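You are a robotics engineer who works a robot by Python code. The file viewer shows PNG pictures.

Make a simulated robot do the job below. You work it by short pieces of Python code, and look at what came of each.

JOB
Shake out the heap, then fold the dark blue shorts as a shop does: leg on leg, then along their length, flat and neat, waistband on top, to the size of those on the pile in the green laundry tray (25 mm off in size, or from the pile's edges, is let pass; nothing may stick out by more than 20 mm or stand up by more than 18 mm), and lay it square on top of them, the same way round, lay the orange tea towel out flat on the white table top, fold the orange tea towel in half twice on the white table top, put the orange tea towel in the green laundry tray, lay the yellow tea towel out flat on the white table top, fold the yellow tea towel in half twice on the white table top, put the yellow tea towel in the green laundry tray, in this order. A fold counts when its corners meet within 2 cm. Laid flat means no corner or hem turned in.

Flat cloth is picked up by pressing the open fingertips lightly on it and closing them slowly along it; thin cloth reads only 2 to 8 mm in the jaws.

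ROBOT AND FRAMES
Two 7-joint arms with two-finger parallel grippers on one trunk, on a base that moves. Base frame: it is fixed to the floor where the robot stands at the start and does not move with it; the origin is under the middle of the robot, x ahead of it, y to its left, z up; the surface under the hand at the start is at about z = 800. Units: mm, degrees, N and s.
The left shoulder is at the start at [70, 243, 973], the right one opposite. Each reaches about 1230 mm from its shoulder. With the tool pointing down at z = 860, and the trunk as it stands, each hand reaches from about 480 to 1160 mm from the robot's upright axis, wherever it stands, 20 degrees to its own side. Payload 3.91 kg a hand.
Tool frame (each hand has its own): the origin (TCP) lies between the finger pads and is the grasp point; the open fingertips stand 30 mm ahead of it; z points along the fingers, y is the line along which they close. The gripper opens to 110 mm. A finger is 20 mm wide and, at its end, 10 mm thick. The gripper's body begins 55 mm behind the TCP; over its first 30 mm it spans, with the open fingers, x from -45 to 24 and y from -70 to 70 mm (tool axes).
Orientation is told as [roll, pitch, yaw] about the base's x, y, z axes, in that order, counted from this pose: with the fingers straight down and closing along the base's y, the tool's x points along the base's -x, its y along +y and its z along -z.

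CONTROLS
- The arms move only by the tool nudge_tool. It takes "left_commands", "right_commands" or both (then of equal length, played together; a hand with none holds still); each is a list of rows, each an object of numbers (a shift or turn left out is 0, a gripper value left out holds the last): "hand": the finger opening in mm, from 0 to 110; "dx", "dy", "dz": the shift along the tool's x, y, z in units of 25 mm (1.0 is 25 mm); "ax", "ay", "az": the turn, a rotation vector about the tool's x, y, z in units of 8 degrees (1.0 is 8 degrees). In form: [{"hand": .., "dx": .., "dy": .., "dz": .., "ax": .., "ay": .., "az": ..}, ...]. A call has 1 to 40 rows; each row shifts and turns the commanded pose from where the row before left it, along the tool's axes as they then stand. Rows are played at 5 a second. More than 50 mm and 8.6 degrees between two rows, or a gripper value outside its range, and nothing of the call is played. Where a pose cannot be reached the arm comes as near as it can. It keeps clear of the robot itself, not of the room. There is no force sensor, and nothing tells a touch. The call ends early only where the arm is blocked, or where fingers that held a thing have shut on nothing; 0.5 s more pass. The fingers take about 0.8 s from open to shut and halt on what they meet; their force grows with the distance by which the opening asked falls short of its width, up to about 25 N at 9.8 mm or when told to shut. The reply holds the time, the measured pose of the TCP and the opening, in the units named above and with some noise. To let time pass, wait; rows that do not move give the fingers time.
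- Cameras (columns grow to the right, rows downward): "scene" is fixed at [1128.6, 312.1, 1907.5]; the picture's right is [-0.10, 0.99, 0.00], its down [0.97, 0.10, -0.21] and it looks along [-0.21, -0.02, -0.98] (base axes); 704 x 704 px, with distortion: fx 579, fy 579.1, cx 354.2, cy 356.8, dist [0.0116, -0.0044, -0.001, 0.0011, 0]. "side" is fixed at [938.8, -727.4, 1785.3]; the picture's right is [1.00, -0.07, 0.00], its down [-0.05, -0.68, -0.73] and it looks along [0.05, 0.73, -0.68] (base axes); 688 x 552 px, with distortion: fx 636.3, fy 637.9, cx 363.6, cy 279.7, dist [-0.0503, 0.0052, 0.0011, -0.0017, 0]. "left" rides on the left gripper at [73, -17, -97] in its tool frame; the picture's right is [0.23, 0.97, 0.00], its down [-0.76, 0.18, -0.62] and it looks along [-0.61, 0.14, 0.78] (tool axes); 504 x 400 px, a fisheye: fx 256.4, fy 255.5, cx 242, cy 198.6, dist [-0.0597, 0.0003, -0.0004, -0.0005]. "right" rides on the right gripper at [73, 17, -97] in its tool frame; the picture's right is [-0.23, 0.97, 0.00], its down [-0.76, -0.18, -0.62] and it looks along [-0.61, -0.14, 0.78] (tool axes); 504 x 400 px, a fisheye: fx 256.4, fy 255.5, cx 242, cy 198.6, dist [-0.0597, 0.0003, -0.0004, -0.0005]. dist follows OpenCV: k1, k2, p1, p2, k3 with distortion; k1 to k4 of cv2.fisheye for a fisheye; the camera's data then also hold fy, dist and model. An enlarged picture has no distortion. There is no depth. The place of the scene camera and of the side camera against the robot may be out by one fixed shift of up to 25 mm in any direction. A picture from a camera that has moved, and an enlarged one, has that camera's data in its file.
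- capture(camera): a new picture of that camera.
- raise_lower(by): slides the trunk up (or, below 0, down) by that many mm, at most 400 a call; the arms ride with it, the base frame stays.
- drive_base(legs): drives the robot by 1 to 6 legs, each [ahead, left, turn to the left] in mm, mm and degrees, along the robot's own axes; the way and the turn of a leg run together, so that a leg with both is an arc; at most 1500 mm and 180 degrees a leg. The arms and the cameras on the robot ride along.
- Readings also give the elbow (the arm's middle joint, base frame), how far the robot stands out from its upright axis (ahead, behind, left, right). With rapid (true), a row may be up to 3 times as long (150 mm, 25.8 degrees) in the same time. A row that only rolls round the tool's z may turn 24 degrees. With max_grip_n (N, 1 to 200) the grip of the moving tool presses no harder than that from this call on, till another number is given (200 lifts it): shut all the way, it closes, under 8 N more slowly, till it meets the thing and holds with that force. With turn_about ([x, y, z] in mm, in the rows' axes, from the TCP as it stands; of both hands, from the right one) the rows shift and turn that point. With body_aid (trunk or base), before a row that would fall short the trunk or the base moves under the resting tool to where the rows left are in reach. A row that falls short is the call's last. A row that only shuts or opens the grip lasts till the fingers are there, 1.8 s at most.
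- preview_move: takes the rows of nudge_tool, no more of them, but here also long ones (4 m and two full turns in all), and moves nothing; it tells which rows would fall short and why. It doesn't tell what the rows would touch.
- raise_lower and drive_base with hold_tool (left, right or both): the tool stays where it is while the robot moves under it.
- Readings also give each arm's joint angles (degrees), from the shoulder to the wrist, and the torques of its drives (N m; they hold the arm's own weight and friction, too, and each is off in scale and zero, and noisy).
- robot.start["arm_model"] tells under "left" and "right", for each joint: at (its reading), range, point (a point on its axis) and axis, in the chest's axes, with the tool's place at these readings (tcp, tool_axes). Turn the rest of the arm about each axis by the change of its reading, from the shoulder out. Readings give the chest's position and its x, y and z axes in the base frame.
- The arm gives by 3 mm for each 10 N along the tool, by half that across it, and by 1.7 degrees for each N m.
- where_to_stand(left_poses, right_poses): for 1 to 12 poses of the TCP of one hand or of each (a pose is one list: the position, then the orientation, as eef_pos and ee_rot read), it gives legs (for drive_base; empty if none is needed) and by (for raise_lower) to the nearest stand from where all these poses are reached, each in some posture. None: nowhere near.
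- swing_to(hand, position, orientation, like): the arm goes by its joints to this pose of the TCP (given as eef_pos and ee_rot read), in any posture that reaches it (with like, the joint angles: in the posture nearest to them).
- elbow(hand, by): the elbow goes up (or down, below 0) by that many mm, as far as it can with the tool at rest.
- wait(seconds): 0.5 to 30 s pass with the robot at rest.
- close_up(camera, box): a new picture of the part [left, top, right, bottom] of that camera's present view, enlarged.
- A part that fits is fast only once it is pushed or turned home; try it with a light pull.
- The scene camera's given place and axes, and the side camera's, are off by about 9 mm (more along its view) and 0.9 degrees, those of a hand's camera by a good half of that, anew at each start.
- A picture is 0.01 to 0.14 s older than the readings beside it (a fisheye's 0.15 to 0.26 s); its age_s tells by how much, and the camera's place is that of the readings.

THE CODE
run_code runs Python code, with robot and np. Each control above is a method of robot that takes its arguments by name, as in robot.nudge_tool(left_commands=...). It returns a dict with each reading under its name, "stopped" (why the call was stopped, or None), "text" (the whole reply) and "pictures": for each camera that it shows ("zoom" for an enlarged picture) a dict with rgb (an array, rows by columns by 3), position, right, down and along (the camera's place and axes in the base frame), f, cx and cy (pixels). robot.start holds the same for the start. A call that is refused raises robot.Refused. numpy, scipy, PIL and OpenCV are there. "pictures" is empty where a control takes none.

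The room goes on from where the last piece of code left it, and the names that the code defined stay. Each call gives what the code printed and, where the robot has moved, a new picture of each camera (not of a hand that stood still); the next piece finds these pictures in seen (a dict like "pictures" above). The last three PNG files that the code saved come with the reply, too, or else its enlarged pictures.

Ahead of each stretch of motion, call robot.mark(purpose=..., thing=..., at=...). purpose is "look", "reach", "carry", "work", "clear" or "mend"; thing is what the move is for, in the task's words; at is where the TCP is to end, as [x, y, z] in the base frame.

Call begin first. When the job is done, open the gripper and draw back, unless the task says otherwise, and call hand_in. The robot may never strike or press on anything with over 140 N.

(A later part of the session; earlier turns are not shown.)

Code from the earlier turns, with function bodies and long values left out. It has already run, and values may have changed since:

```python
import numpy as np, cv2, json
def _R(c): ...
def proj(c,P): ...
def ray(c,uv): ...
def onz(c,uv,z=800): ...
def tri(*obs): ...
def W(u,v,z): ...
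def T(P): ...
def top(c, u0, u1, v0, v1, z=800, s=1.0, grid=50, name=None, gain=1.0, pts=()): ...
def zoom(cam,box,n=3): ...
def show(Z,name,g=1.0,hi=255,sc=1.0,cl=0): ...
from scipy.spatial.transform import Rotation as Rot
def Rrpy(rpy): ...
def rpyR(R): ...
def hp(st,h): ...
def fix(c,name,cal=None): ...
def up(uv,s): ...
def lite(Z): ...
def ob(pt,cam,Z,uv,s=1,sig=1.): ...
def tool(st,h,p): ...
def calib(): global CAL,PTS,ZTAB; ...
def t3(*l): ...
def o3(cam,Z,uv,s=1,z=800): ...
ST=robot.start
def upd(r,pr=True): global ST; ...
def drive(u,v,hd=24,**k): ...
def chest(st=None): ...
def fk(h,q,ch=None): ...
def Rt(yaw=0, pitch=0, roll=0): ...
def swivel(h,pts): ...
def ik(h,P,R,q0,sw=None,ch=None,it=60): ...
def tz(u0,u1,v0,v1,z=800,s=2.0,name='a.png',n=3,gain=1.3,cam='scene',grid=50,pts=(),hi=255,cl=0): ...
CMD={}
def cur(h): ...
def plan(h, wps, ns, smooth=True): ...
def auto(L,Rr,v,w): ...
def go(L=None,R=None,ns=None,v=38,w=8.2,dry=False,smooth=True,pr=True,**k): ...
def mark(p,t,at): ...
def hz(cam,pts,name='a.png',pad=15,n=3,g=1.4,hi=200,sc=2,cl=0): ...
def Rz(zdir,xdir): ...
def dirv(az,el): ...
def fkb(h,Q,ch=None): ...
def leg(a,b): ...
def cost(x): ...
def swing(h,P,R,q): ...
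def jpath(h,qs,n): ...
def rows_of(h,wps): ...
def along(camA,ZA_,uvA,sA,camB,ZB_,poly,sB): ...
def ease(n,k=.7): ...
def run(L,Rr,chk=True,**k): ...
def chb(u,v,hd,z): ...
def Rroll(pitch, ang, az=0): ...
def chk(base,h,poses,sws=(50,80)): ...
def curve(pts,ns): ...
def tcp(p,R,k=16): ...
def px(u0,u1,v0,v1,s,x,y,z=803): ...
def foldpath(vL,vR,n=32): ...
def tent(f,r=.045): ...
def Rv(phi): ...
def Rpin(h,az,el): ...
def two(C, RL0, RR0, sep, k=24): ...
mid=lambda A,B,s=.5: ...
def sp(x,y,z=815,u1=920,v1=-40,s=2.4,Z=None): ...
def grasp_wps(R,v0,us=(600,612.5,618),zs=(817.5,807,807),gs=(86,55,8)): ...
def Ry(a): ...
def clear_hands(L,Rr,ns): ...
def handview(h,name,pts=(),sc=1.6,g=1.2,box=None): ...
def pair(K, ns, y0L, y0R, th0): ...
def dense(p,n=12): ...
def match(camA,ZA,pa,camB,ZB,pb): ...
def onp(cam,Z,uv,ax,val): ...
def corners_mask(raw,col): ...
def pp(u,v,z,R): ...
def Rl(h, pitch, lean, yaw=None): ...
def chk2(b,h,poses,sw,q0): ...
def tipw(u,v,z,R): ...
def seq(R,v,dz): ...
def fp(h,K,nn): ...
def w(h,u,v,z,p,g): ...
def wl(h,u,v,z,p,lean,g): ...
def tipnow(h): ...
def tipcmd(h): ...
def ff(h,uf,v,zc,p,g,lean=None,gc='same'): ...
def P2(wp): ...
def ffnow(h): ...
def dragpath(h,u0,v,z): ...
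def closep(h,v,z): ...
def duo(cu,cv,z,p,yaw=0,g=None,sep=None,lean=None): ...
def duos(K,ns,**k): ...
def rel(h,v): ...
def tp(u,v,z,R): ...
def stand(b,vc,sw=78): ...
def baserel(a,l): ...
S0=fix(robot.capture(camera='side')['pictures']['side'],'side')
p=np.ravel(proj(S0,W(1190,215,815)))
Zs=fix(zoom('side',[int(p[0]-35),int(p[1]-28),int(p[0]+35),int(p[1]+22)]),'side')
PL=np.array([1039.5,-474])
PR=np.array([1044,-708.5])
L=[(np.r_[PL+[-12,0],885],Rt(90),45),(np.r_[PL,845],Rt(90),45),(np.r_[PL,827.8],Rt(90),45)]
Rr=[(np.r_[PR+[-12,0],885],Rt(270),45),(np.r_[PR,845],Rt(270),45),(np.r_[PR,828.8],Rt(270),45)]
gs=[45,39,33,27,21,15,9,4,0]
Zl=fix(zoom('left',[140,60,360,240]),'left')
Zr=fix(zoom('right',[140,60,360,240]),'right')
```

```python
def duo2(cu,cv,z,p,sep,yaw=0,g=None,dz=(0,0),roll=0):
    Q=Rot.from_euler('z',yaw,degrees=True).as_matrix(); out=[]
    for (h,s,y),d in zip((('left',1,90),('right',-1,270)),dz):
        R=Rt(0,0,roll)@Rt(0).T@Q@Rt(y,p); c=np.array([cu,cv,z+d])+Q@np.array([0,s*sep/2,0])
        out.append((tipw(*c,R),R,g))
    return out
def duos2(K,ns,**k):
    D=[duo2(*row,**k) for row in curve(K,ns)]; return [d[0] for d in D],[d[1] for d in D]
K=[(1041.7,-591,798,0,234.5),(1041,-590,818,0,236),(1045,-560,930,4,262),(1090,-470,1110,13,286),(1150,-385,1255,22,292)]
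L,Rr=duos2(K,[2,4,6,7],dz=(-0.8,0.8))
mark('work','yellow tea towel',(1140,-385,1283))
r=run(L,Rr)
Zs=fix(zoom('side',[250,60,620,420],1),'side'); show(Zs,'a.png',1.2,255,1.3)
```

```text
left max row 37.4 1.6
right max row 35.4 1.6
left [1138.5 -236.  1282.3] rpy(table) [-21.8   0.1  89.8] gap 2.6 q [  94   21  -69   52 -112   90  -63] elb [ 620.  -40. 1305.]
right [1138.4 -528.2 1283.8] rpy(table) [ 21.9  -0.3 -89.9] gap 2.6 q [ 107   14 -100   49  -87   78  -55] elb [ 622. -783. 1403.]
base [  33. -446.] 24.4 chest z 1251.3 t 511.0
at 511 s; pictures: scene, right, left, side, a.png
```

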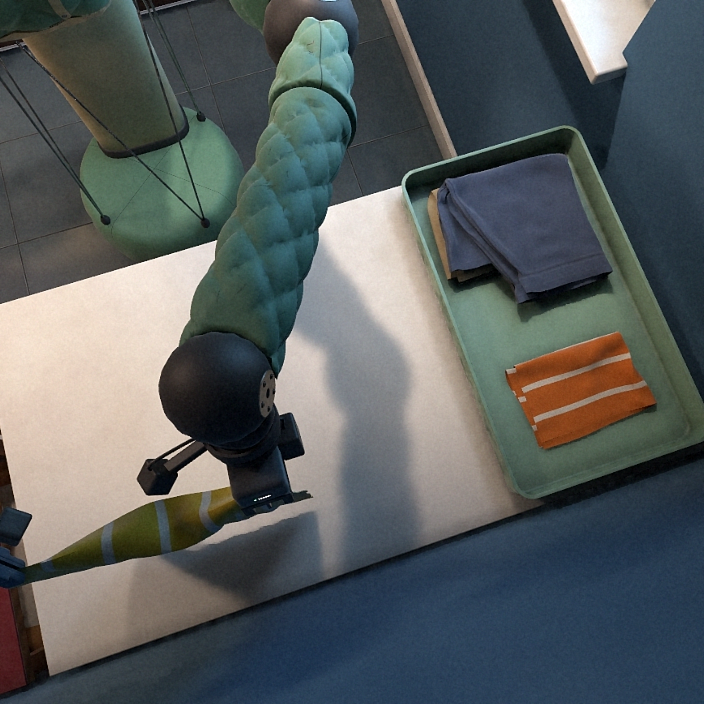

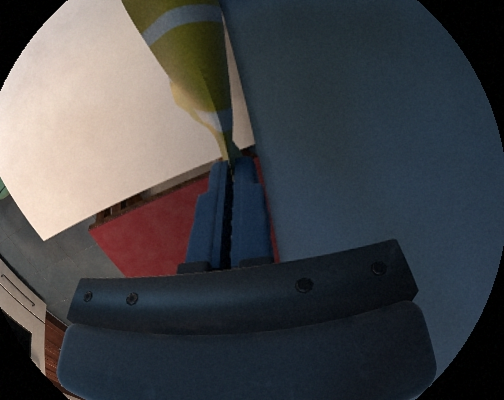

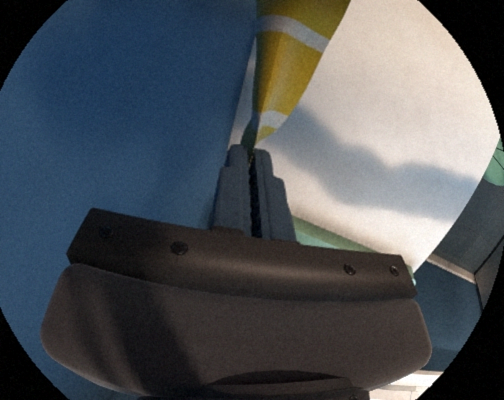

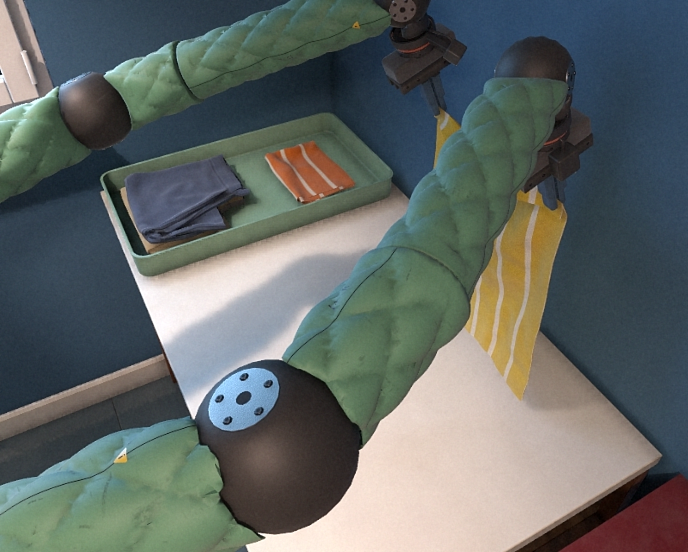

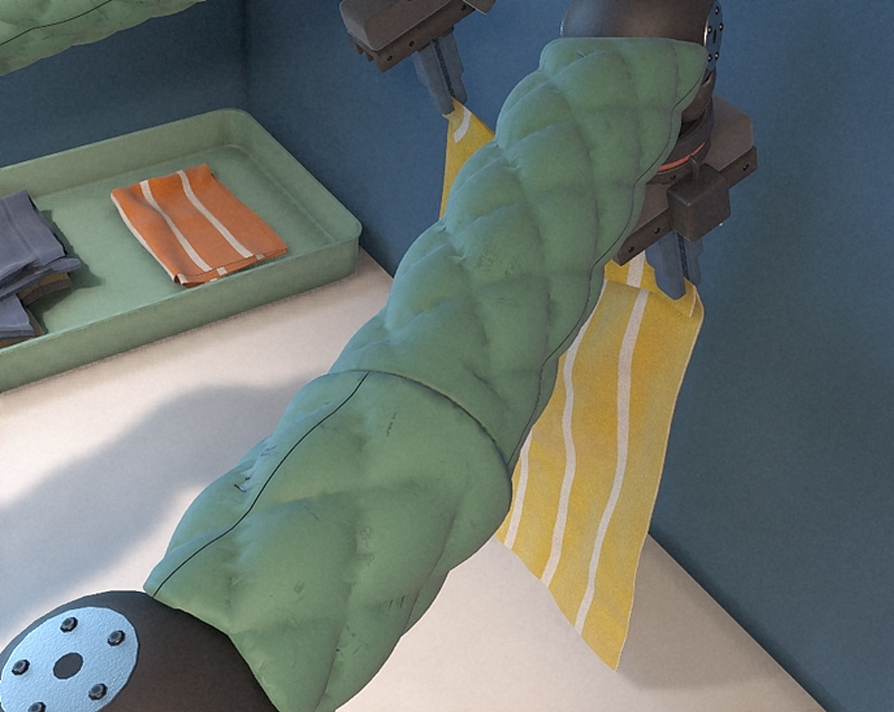

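```python
tz(1050,1250,-580,-180,z=1240,s=2.5,name='a.png',grid=20,gain=1.8)
S0=fix(robot.capture(camera='side')['pictures']['side'],'side')
Zs=fix(zoom('side',[440,150,600,420],1),'side'); show(Zs,'b.png',1.2,255,1.3)
d=S0
for v in(-530,-545,-560):
    c=T(d['position']); p=T(onz(d,(522.5,400.5),800)); s=(v-c[1])/(p[1]-c[1]); print(v,(c+s*(p-c)).round(1))
Zr=fix(zoom('right',[110,0,330,200],1),'right'); show(Zr,'c.png',2,255,1.6)
```

```text
-530 [1197.7 -530.   765.1]
-545 [1178.8 -545.   796.2]
-560 [1160.  -560.   827.3]
at 514 s; pictures: a.png, b.png, c.png
```

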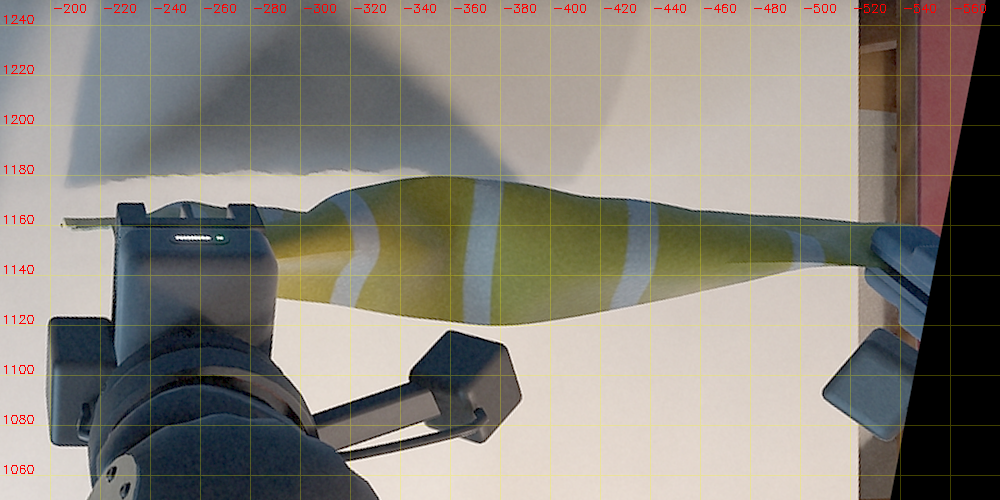

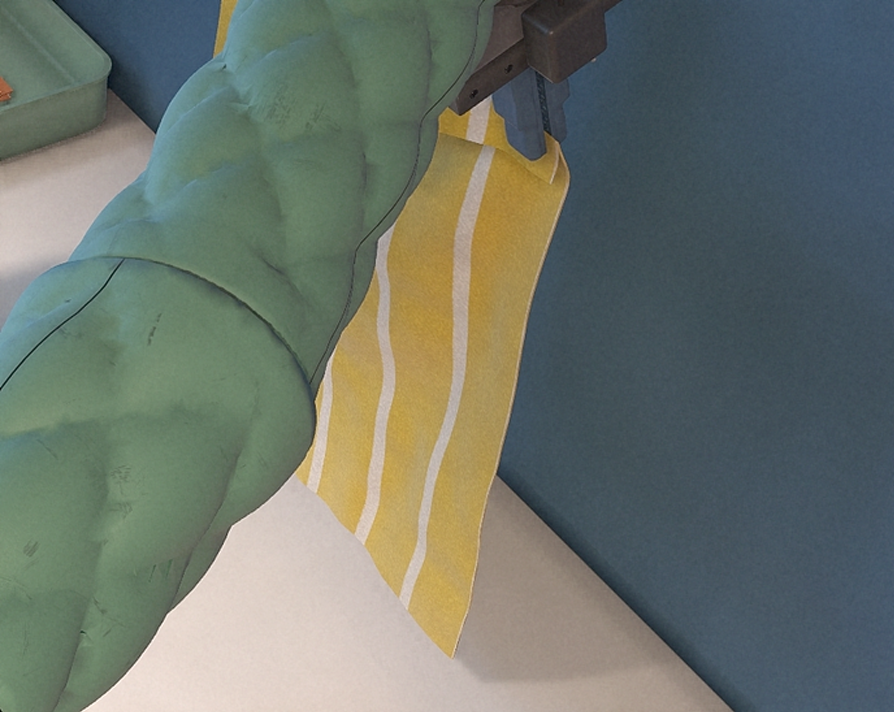

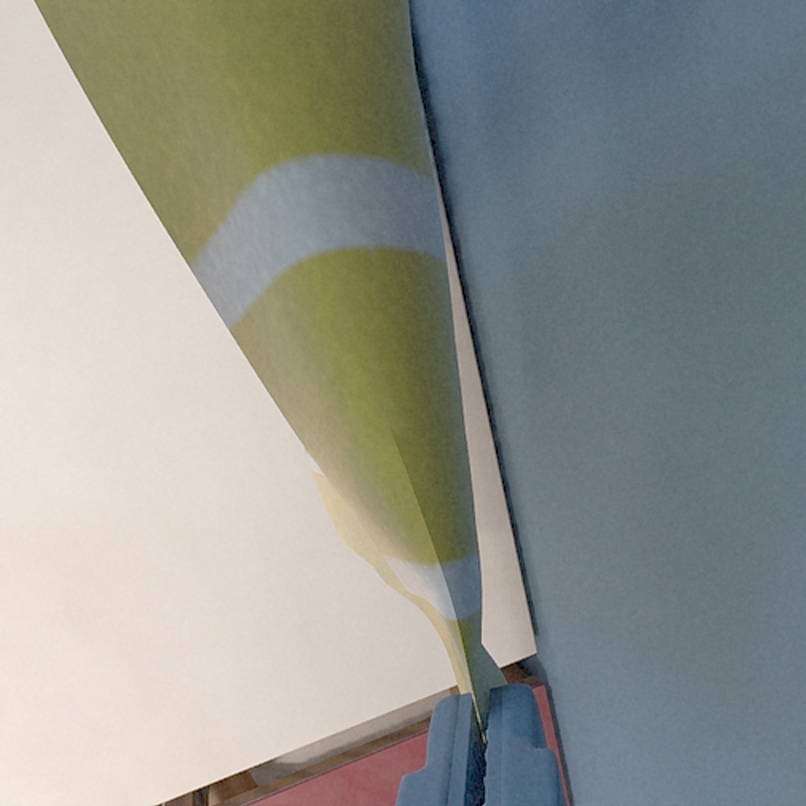

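```python
K=[(1149.7,-382,1255,22,292.5),(1143,-382,1236,22,298),(1102,-382,1197,20,301),(980,-382,1090,14,302),(850,-382,975,8,302),(750,-382,880,3,303),(700,-382,830,0,303),(685,-382,812,0,303)]
L,Rr=duos2(K,[3,3,5,5,5,4,3],dz=(-0.8,0.8))
mark('work','yellow tea towel',(688,-382,830))
r=run(L,Rr)
tz(600,1180,-600,-170,z=801,s=1.8,name='b.png',grid=20,gain=1.3)
Zl=fix(zoom('left',[140,0,380,240]),'left'); show(Zl,'a.png',1.3,255,1.6)
Zr=fix(zoom('right',[120,0,360,240]),'right'); show(Zr,'c.png',1.3,255,1.6)
```

```text
left max row 35.4 1.3
right max row 35.4 1.3
left [ 684.9 -228.9  840.7] rpy(table) [-0.2  0.  90.1] gap 2.6 q [  57   52  -75  117 -113   89  -27] elb [ 416.  198. 1061.]
right [ 684.5 -532.   843.3] rpy(table) [ -0.1  -0.3 -90. ] gap 2.6 q [  91   36 -116  115 -101   67   -9] elb [ 569. -978. 1242.]
base [  33. -446.] 24.4 chest z 1249.5 t 520.1
at 520 s; pictures: scene, right, left, side, b.png, a.png, c.png
```

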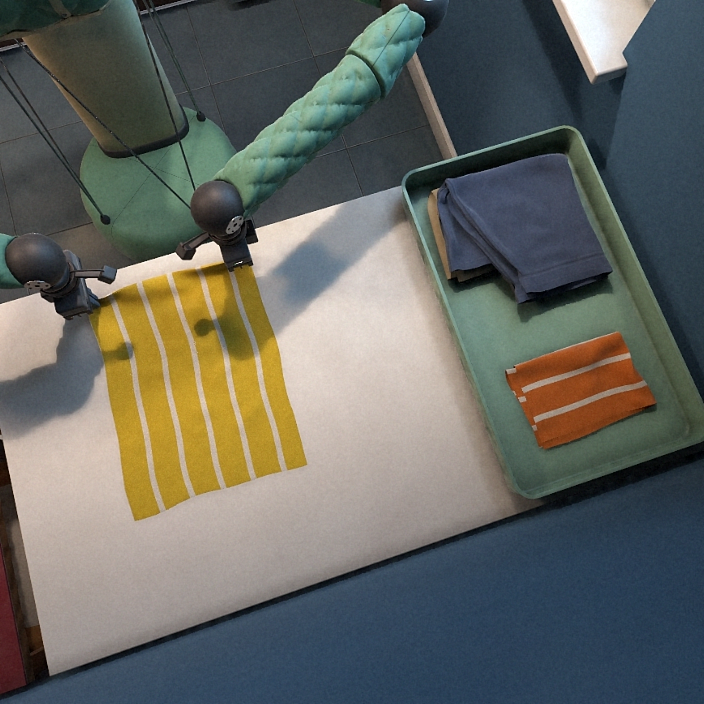

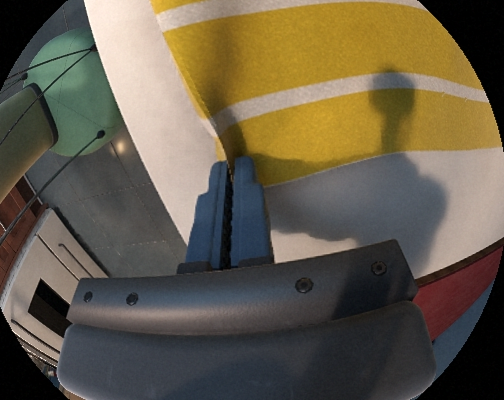

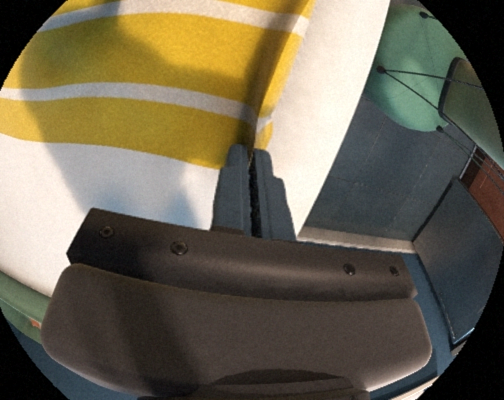

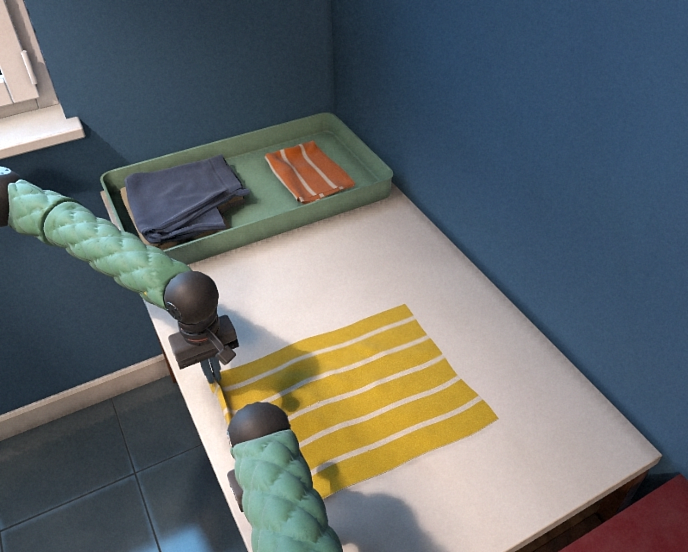

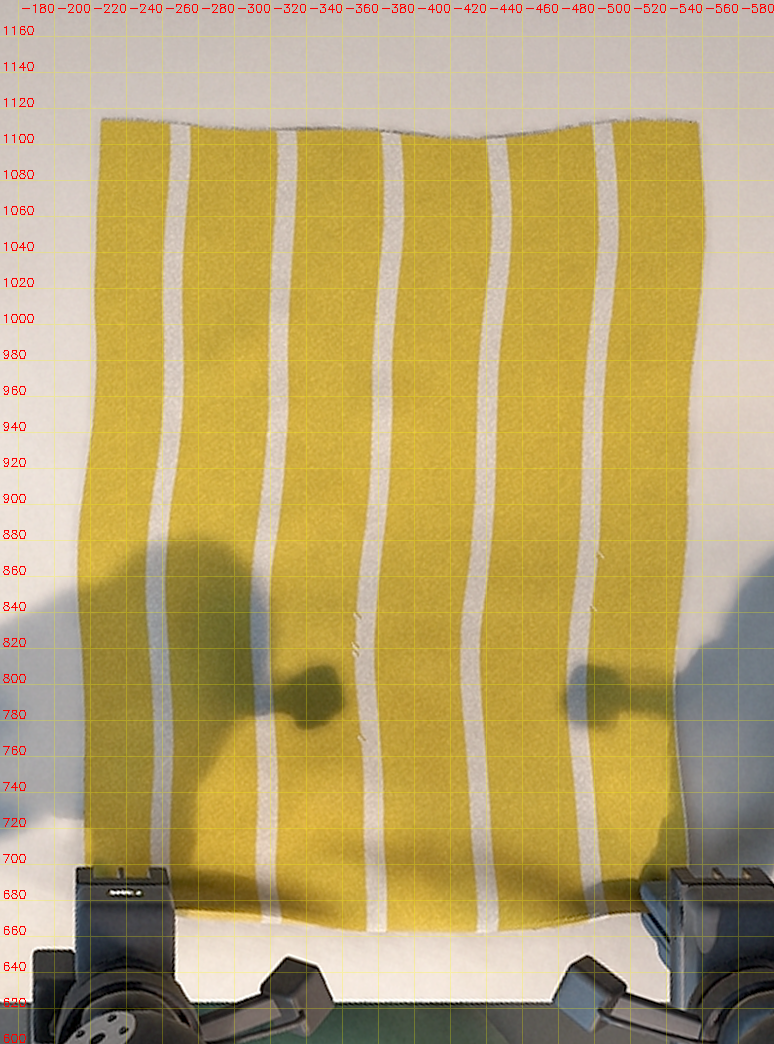

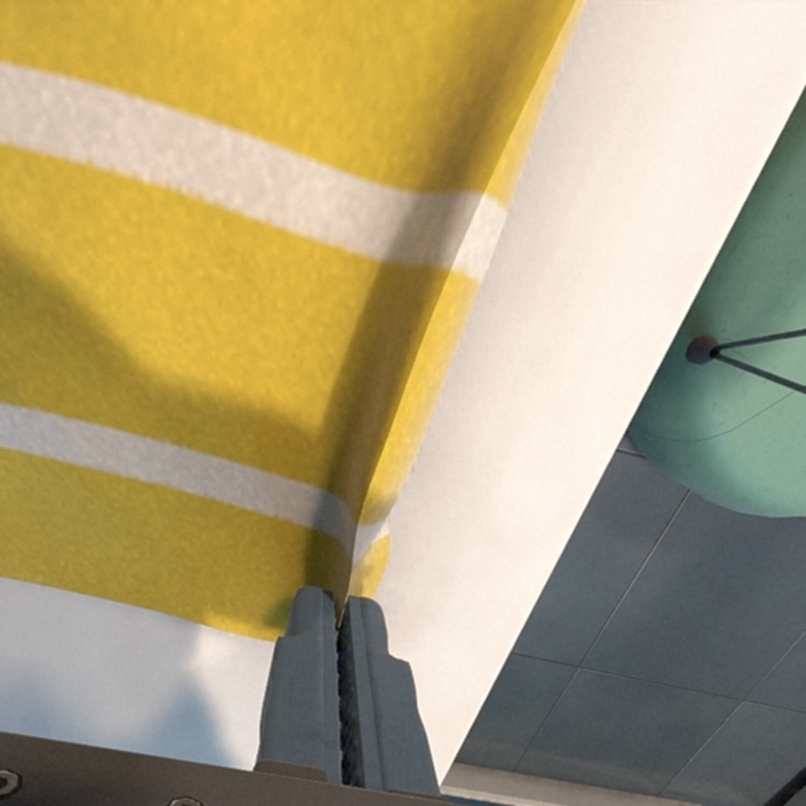

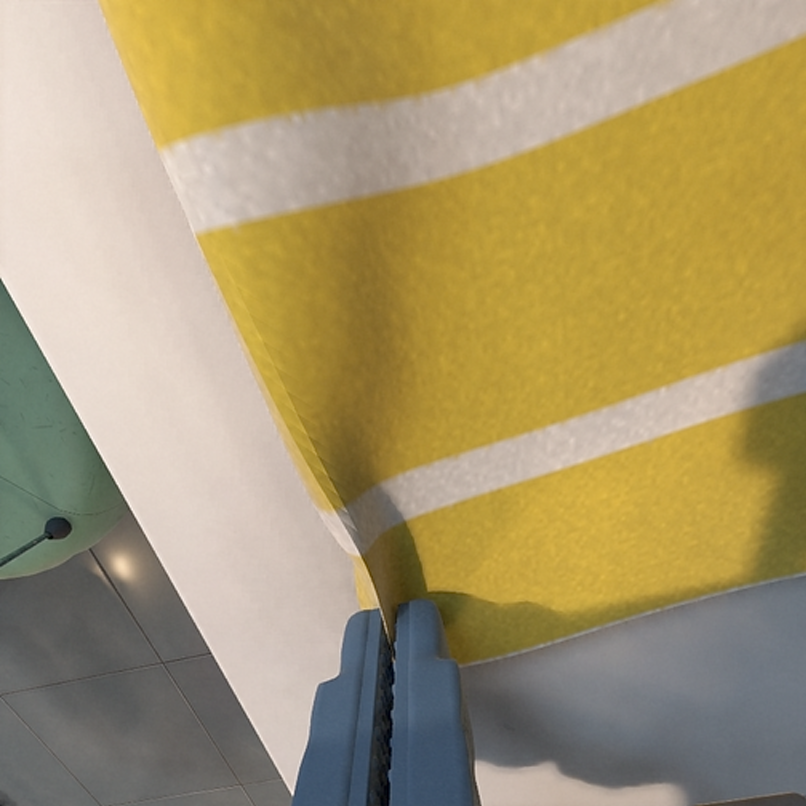

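```python
K=[(685,-382,812,0,303),(689,-382,805,0,303),(696,-382,798.2,0,303)]
L,Rr=duos2(K,[2,3],dz=(-1.0,1.0))
r=run(L,Rr)
Zl=fix(zoom('left',[170,40,350,220]),'left'); show(Zl,'a.png',1.3,255,1.6)
Zr=fix(zoom('right',[140,40,320,220]),'right'); show(Zr,'c.png',1.3,255,1.6)
tz(600,800,-570,-190,z=805,s=2.5,name='b.png',grid=20,gain=1.3)
```

```text
left max row 4.4 0.0
right max row 4.1 0.0
left [ 694.9 -229.1  829.5] rpy(table) [-0.1 -0.  90.1] gap 2.6 q [  57   51  -76  115 -114   88  -28] elb [ 421.  193. 1060.]
right [ 694.6 -531.8  832. ] rpy(table) [ -0.2  -0.2 -89.9] gap 2.6 q [  90   35 -116  113 -101   66  -10] elb [ 573. -973. 1236.]
base [  33. -446.] 24.4 chest z 1253.2 t 521.4
at 521 s; pictures: scene, right, left, side, a.png, c.png, b.png
```

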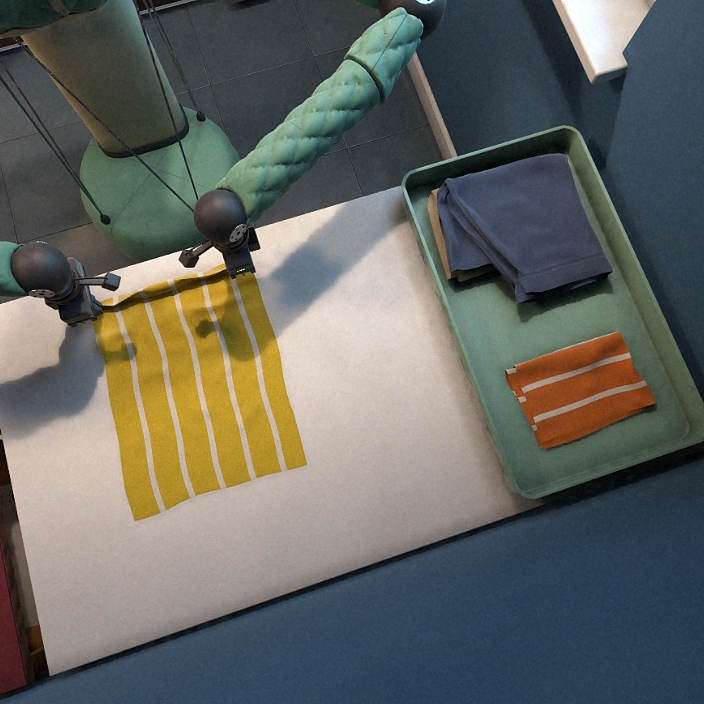

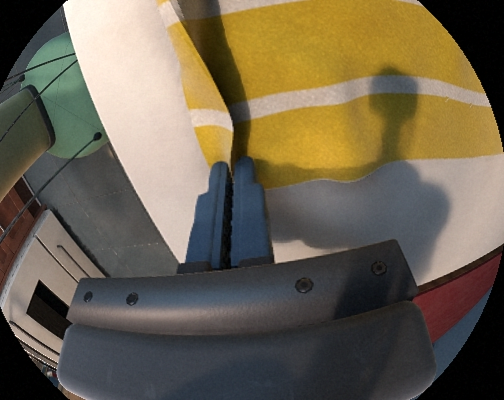

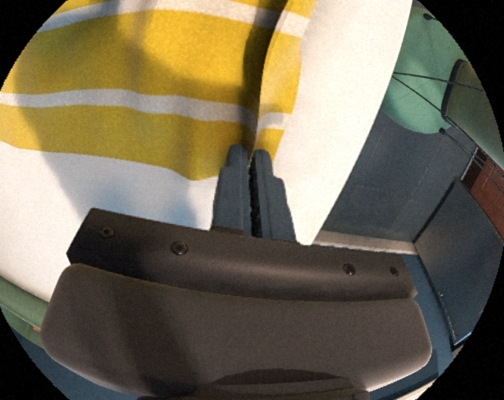

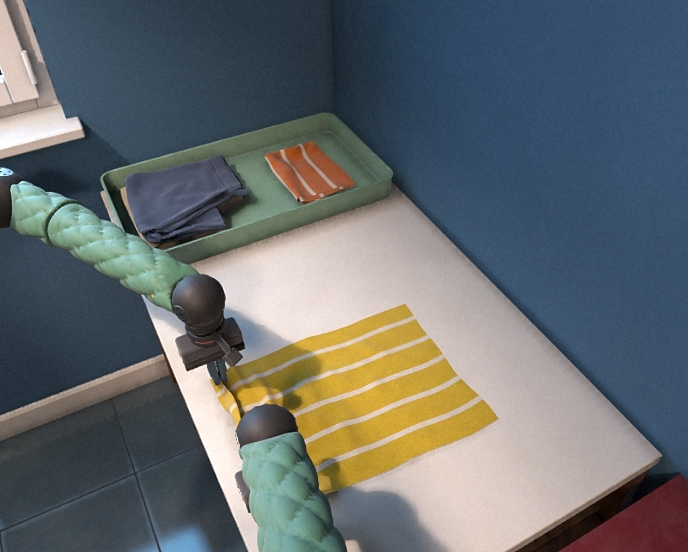

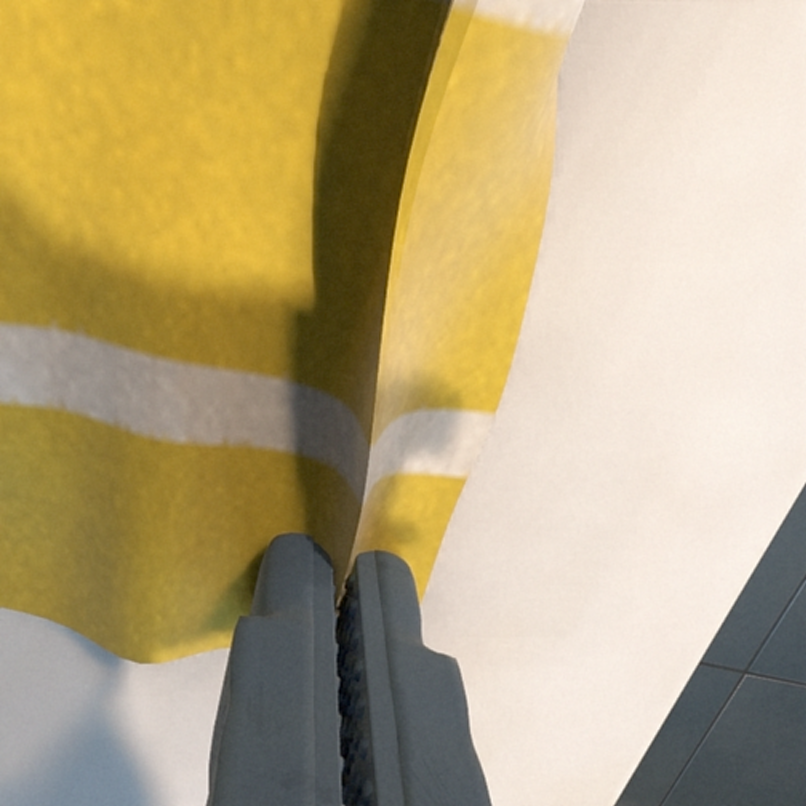

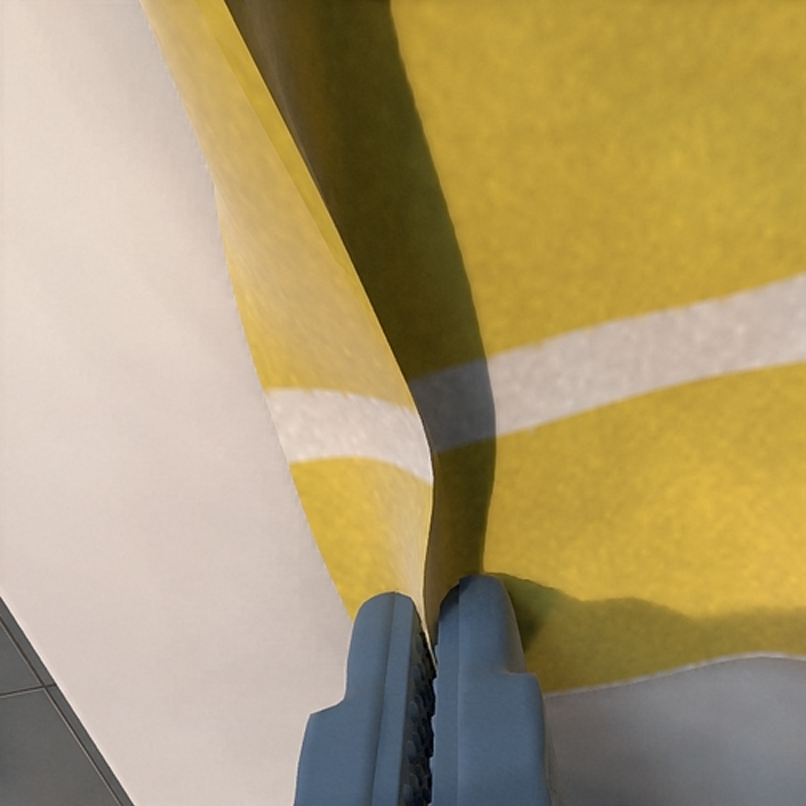

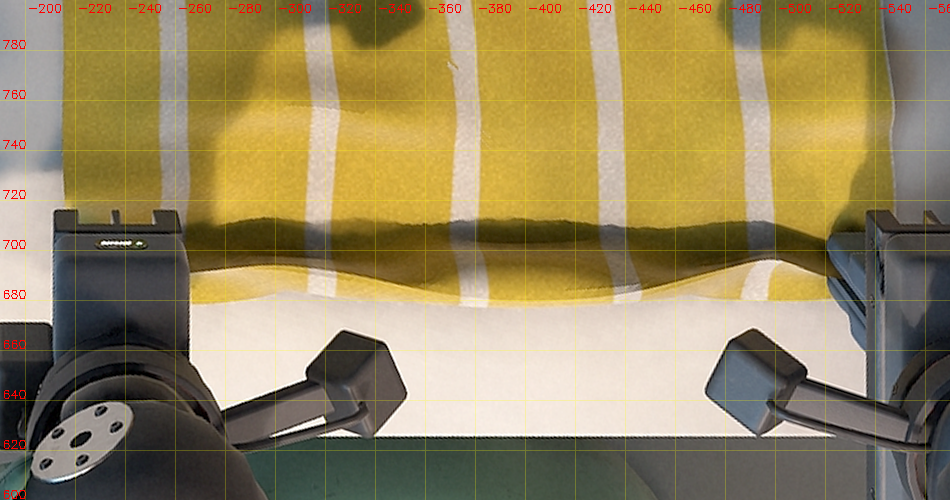

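```python
L=[];Rr=[]
for i,g in enumerate([8,14,20,26,32,38,44,49]):
    uf=697.3-9*(i+1)/8
    a,b=duo2(uf-g/2,-382,798.0,0,303+2*(i+1)/8,g=g,dz=(-1.0,1.2)); L.append(a); Rr.append(b)
r=run(L,Rr)
Zl=fix(zoom('left',[150,20,370,240]),'left'); show(Zl,'a.png',1.3,255,1.6)
Zr=fix(zoom('right',[120,20,340,240]),'right'); show(Zr,'c.png',1.3,255,1.6)
tz(600,800,-570,-190,z=802,s=2.5,name='b.png',grid=20,gain=1.3)
```

```text
left max row 4.1 0.0
right max row 4.1 0.0
left [ 665.2 -228.2  829.5] rpy(table) [-0.2  0.3 90.1] gap 48.1 q [  56   52  -76  119 -115   87  -26] elb [ 406.  204. 1061.]
right [ 664.6 -532.4  831.8] rpy(table) [  0.2   0.  -89.9] gap 47.7 q [  89   36 -116  117 -104   66   -6] elb [ 567. -981. 1233.]
base [  33. -446.] 24.4 chest z 1253.0 t 523.4
at 523 s; pictures: scene, right, left, side, a.png, c.png, b.png
```

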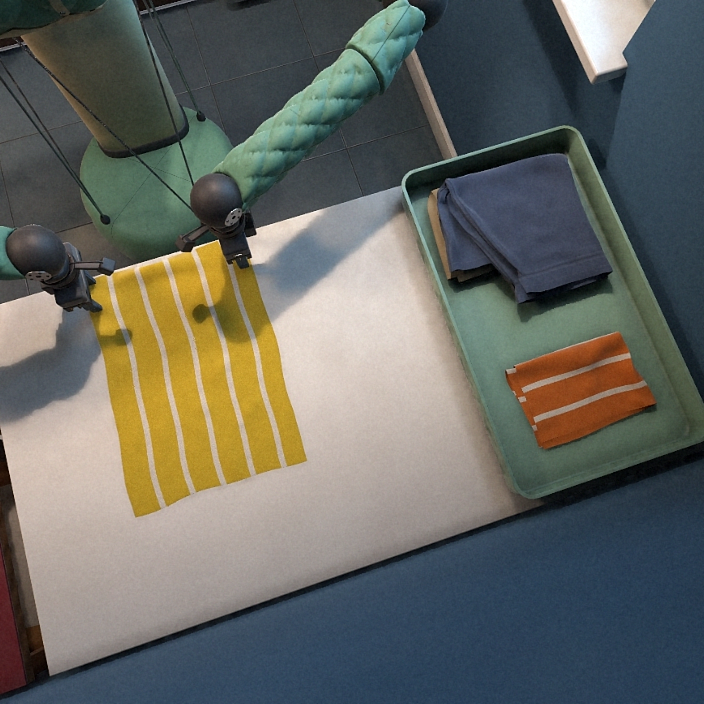

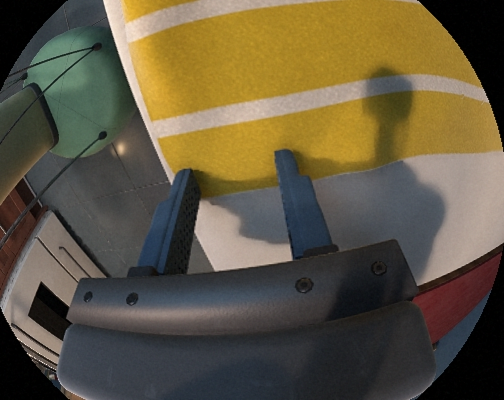

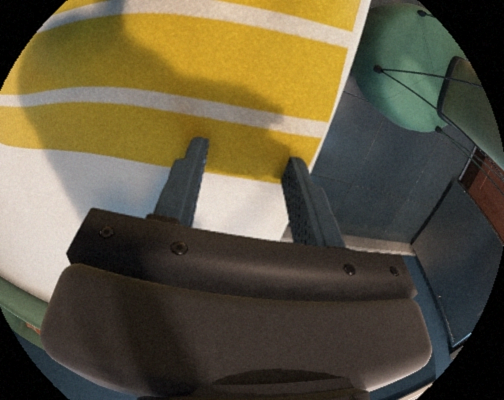

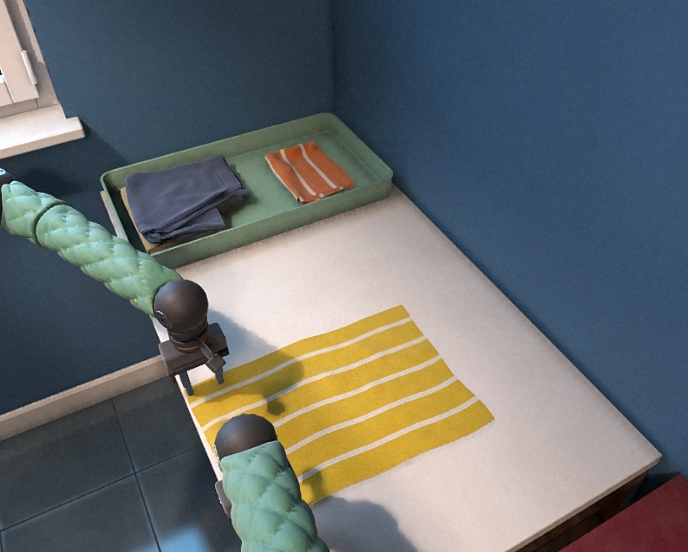

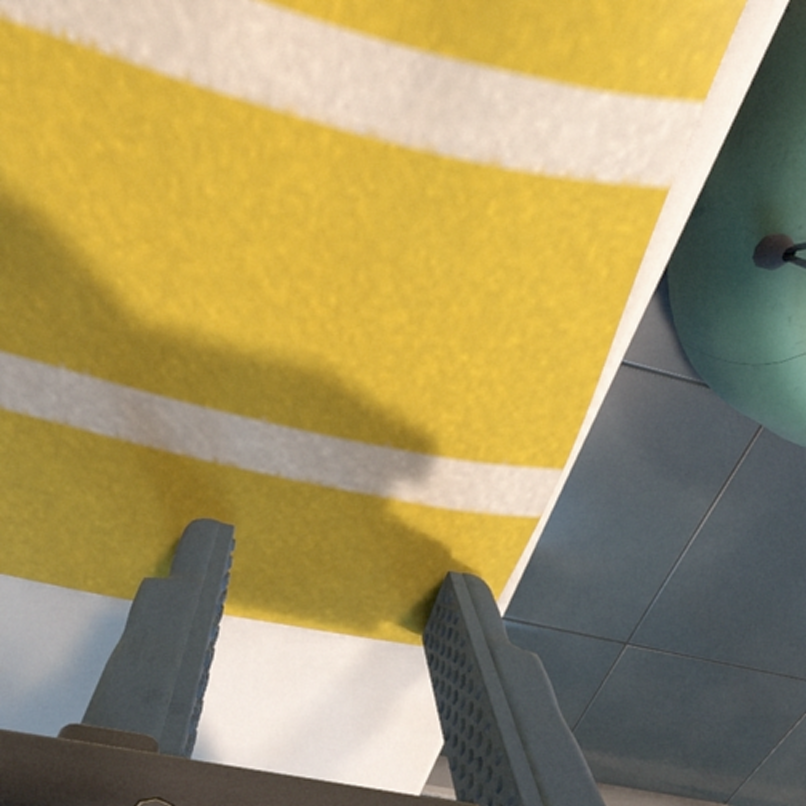

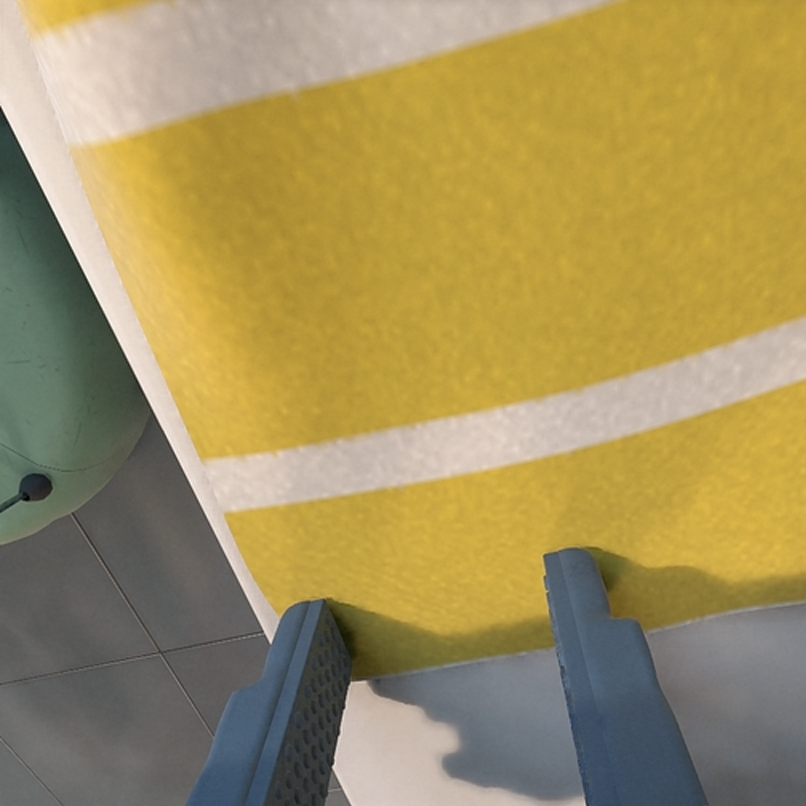

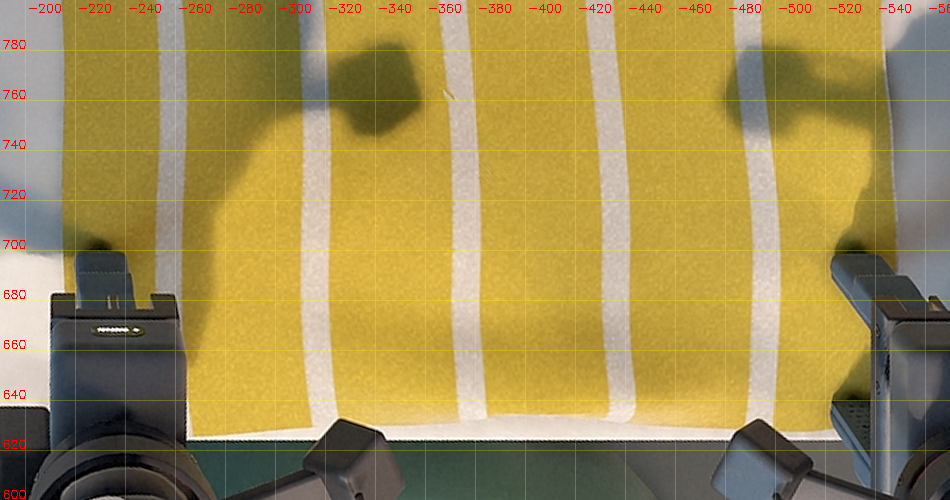

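```python
K=[(663.8,-382,798,0,305),(665,-382,825,0,305),(740,-382,868,0,305),(866,-382,862,0,312)]
L,Rr=duos2(K,[3,3,5],dz=(-1,1),g=46)
mark('reach','yellow tea towel',(866,-382,830))
r=run(L,Rr)
tz(600,1140,-590,-180,z=801,s=2,name='b.png',grid=20,gain=1.3)
Zs=fix(zoom('side',[170,280,520,552]),'side'); show(Zs,'a.png',1.2,255,1.4)
```

```text
left max row 35.4 0.0
right max row 35.4 0.0
left [ 867.2 -224.6  889.6] rpy(table) [-0.   0.3 90.2] gap 45.1 q [  66   42  -73   94 -108   91  -41] elb [ 501.  129. 1088.]
right [ 866.3 -536.3  892.5] rpy(table) [  0.1   0.  -89.9] gap 44.8 q [  92   31 -111   92  -89   70  -28] elb [ 595. -933. 1259.]
base [  33. -446.] 24.4 chest z 1252.1 t 526.7
at 527 s; pictures: scene, right, left, side, b.png, a.png
```

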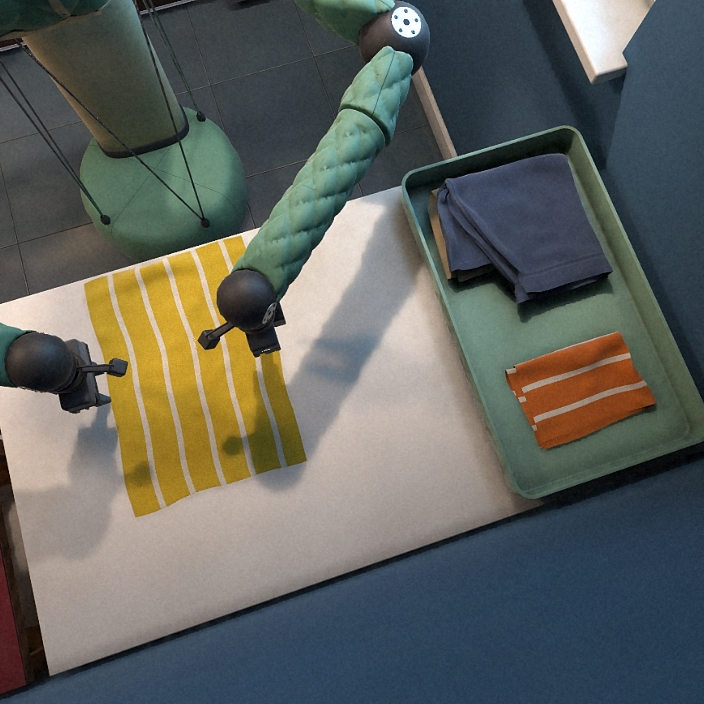

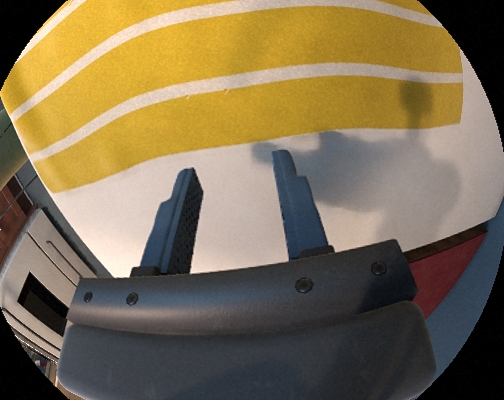

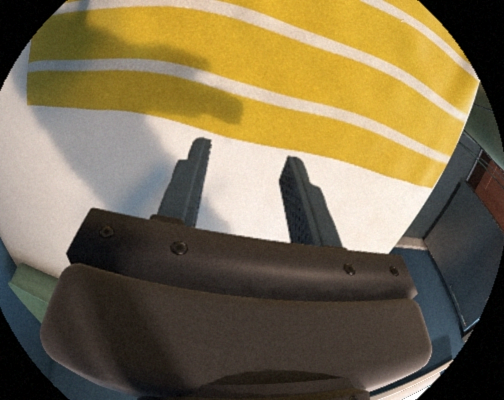

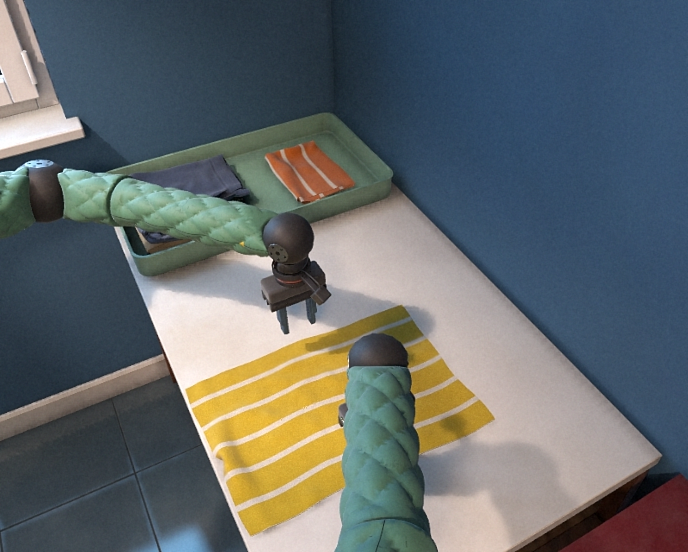

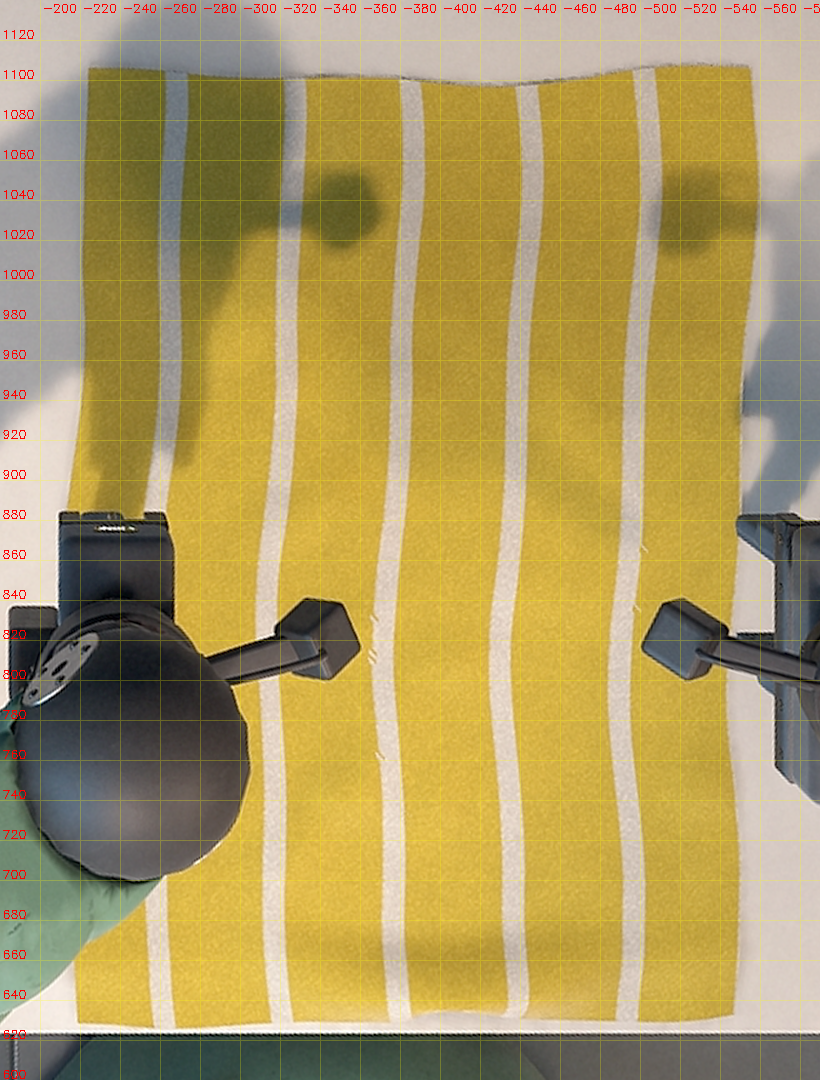

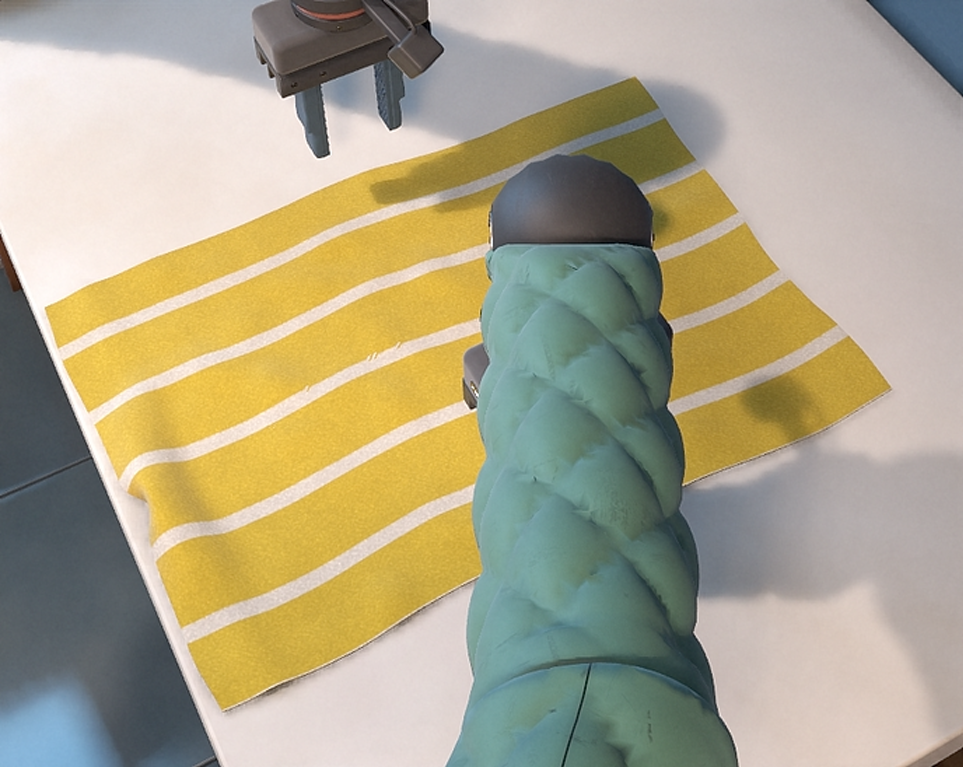

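```python
Zs=fix(zoom('side',[190,420,260,500]),'side'); show(Zs,'a.png',1.2,255,1.3)
tz(605,700,-480,-320,z=801,s=6,name='b.png',grid=10,gain=1.3)
Zr=fix(zoom('right',[0,20,110,190]),'right'); show(Zr,'c.png',1.2,255,1.6)
```

```text
at 527 s; pictures: a.png, b.png, c.png
```

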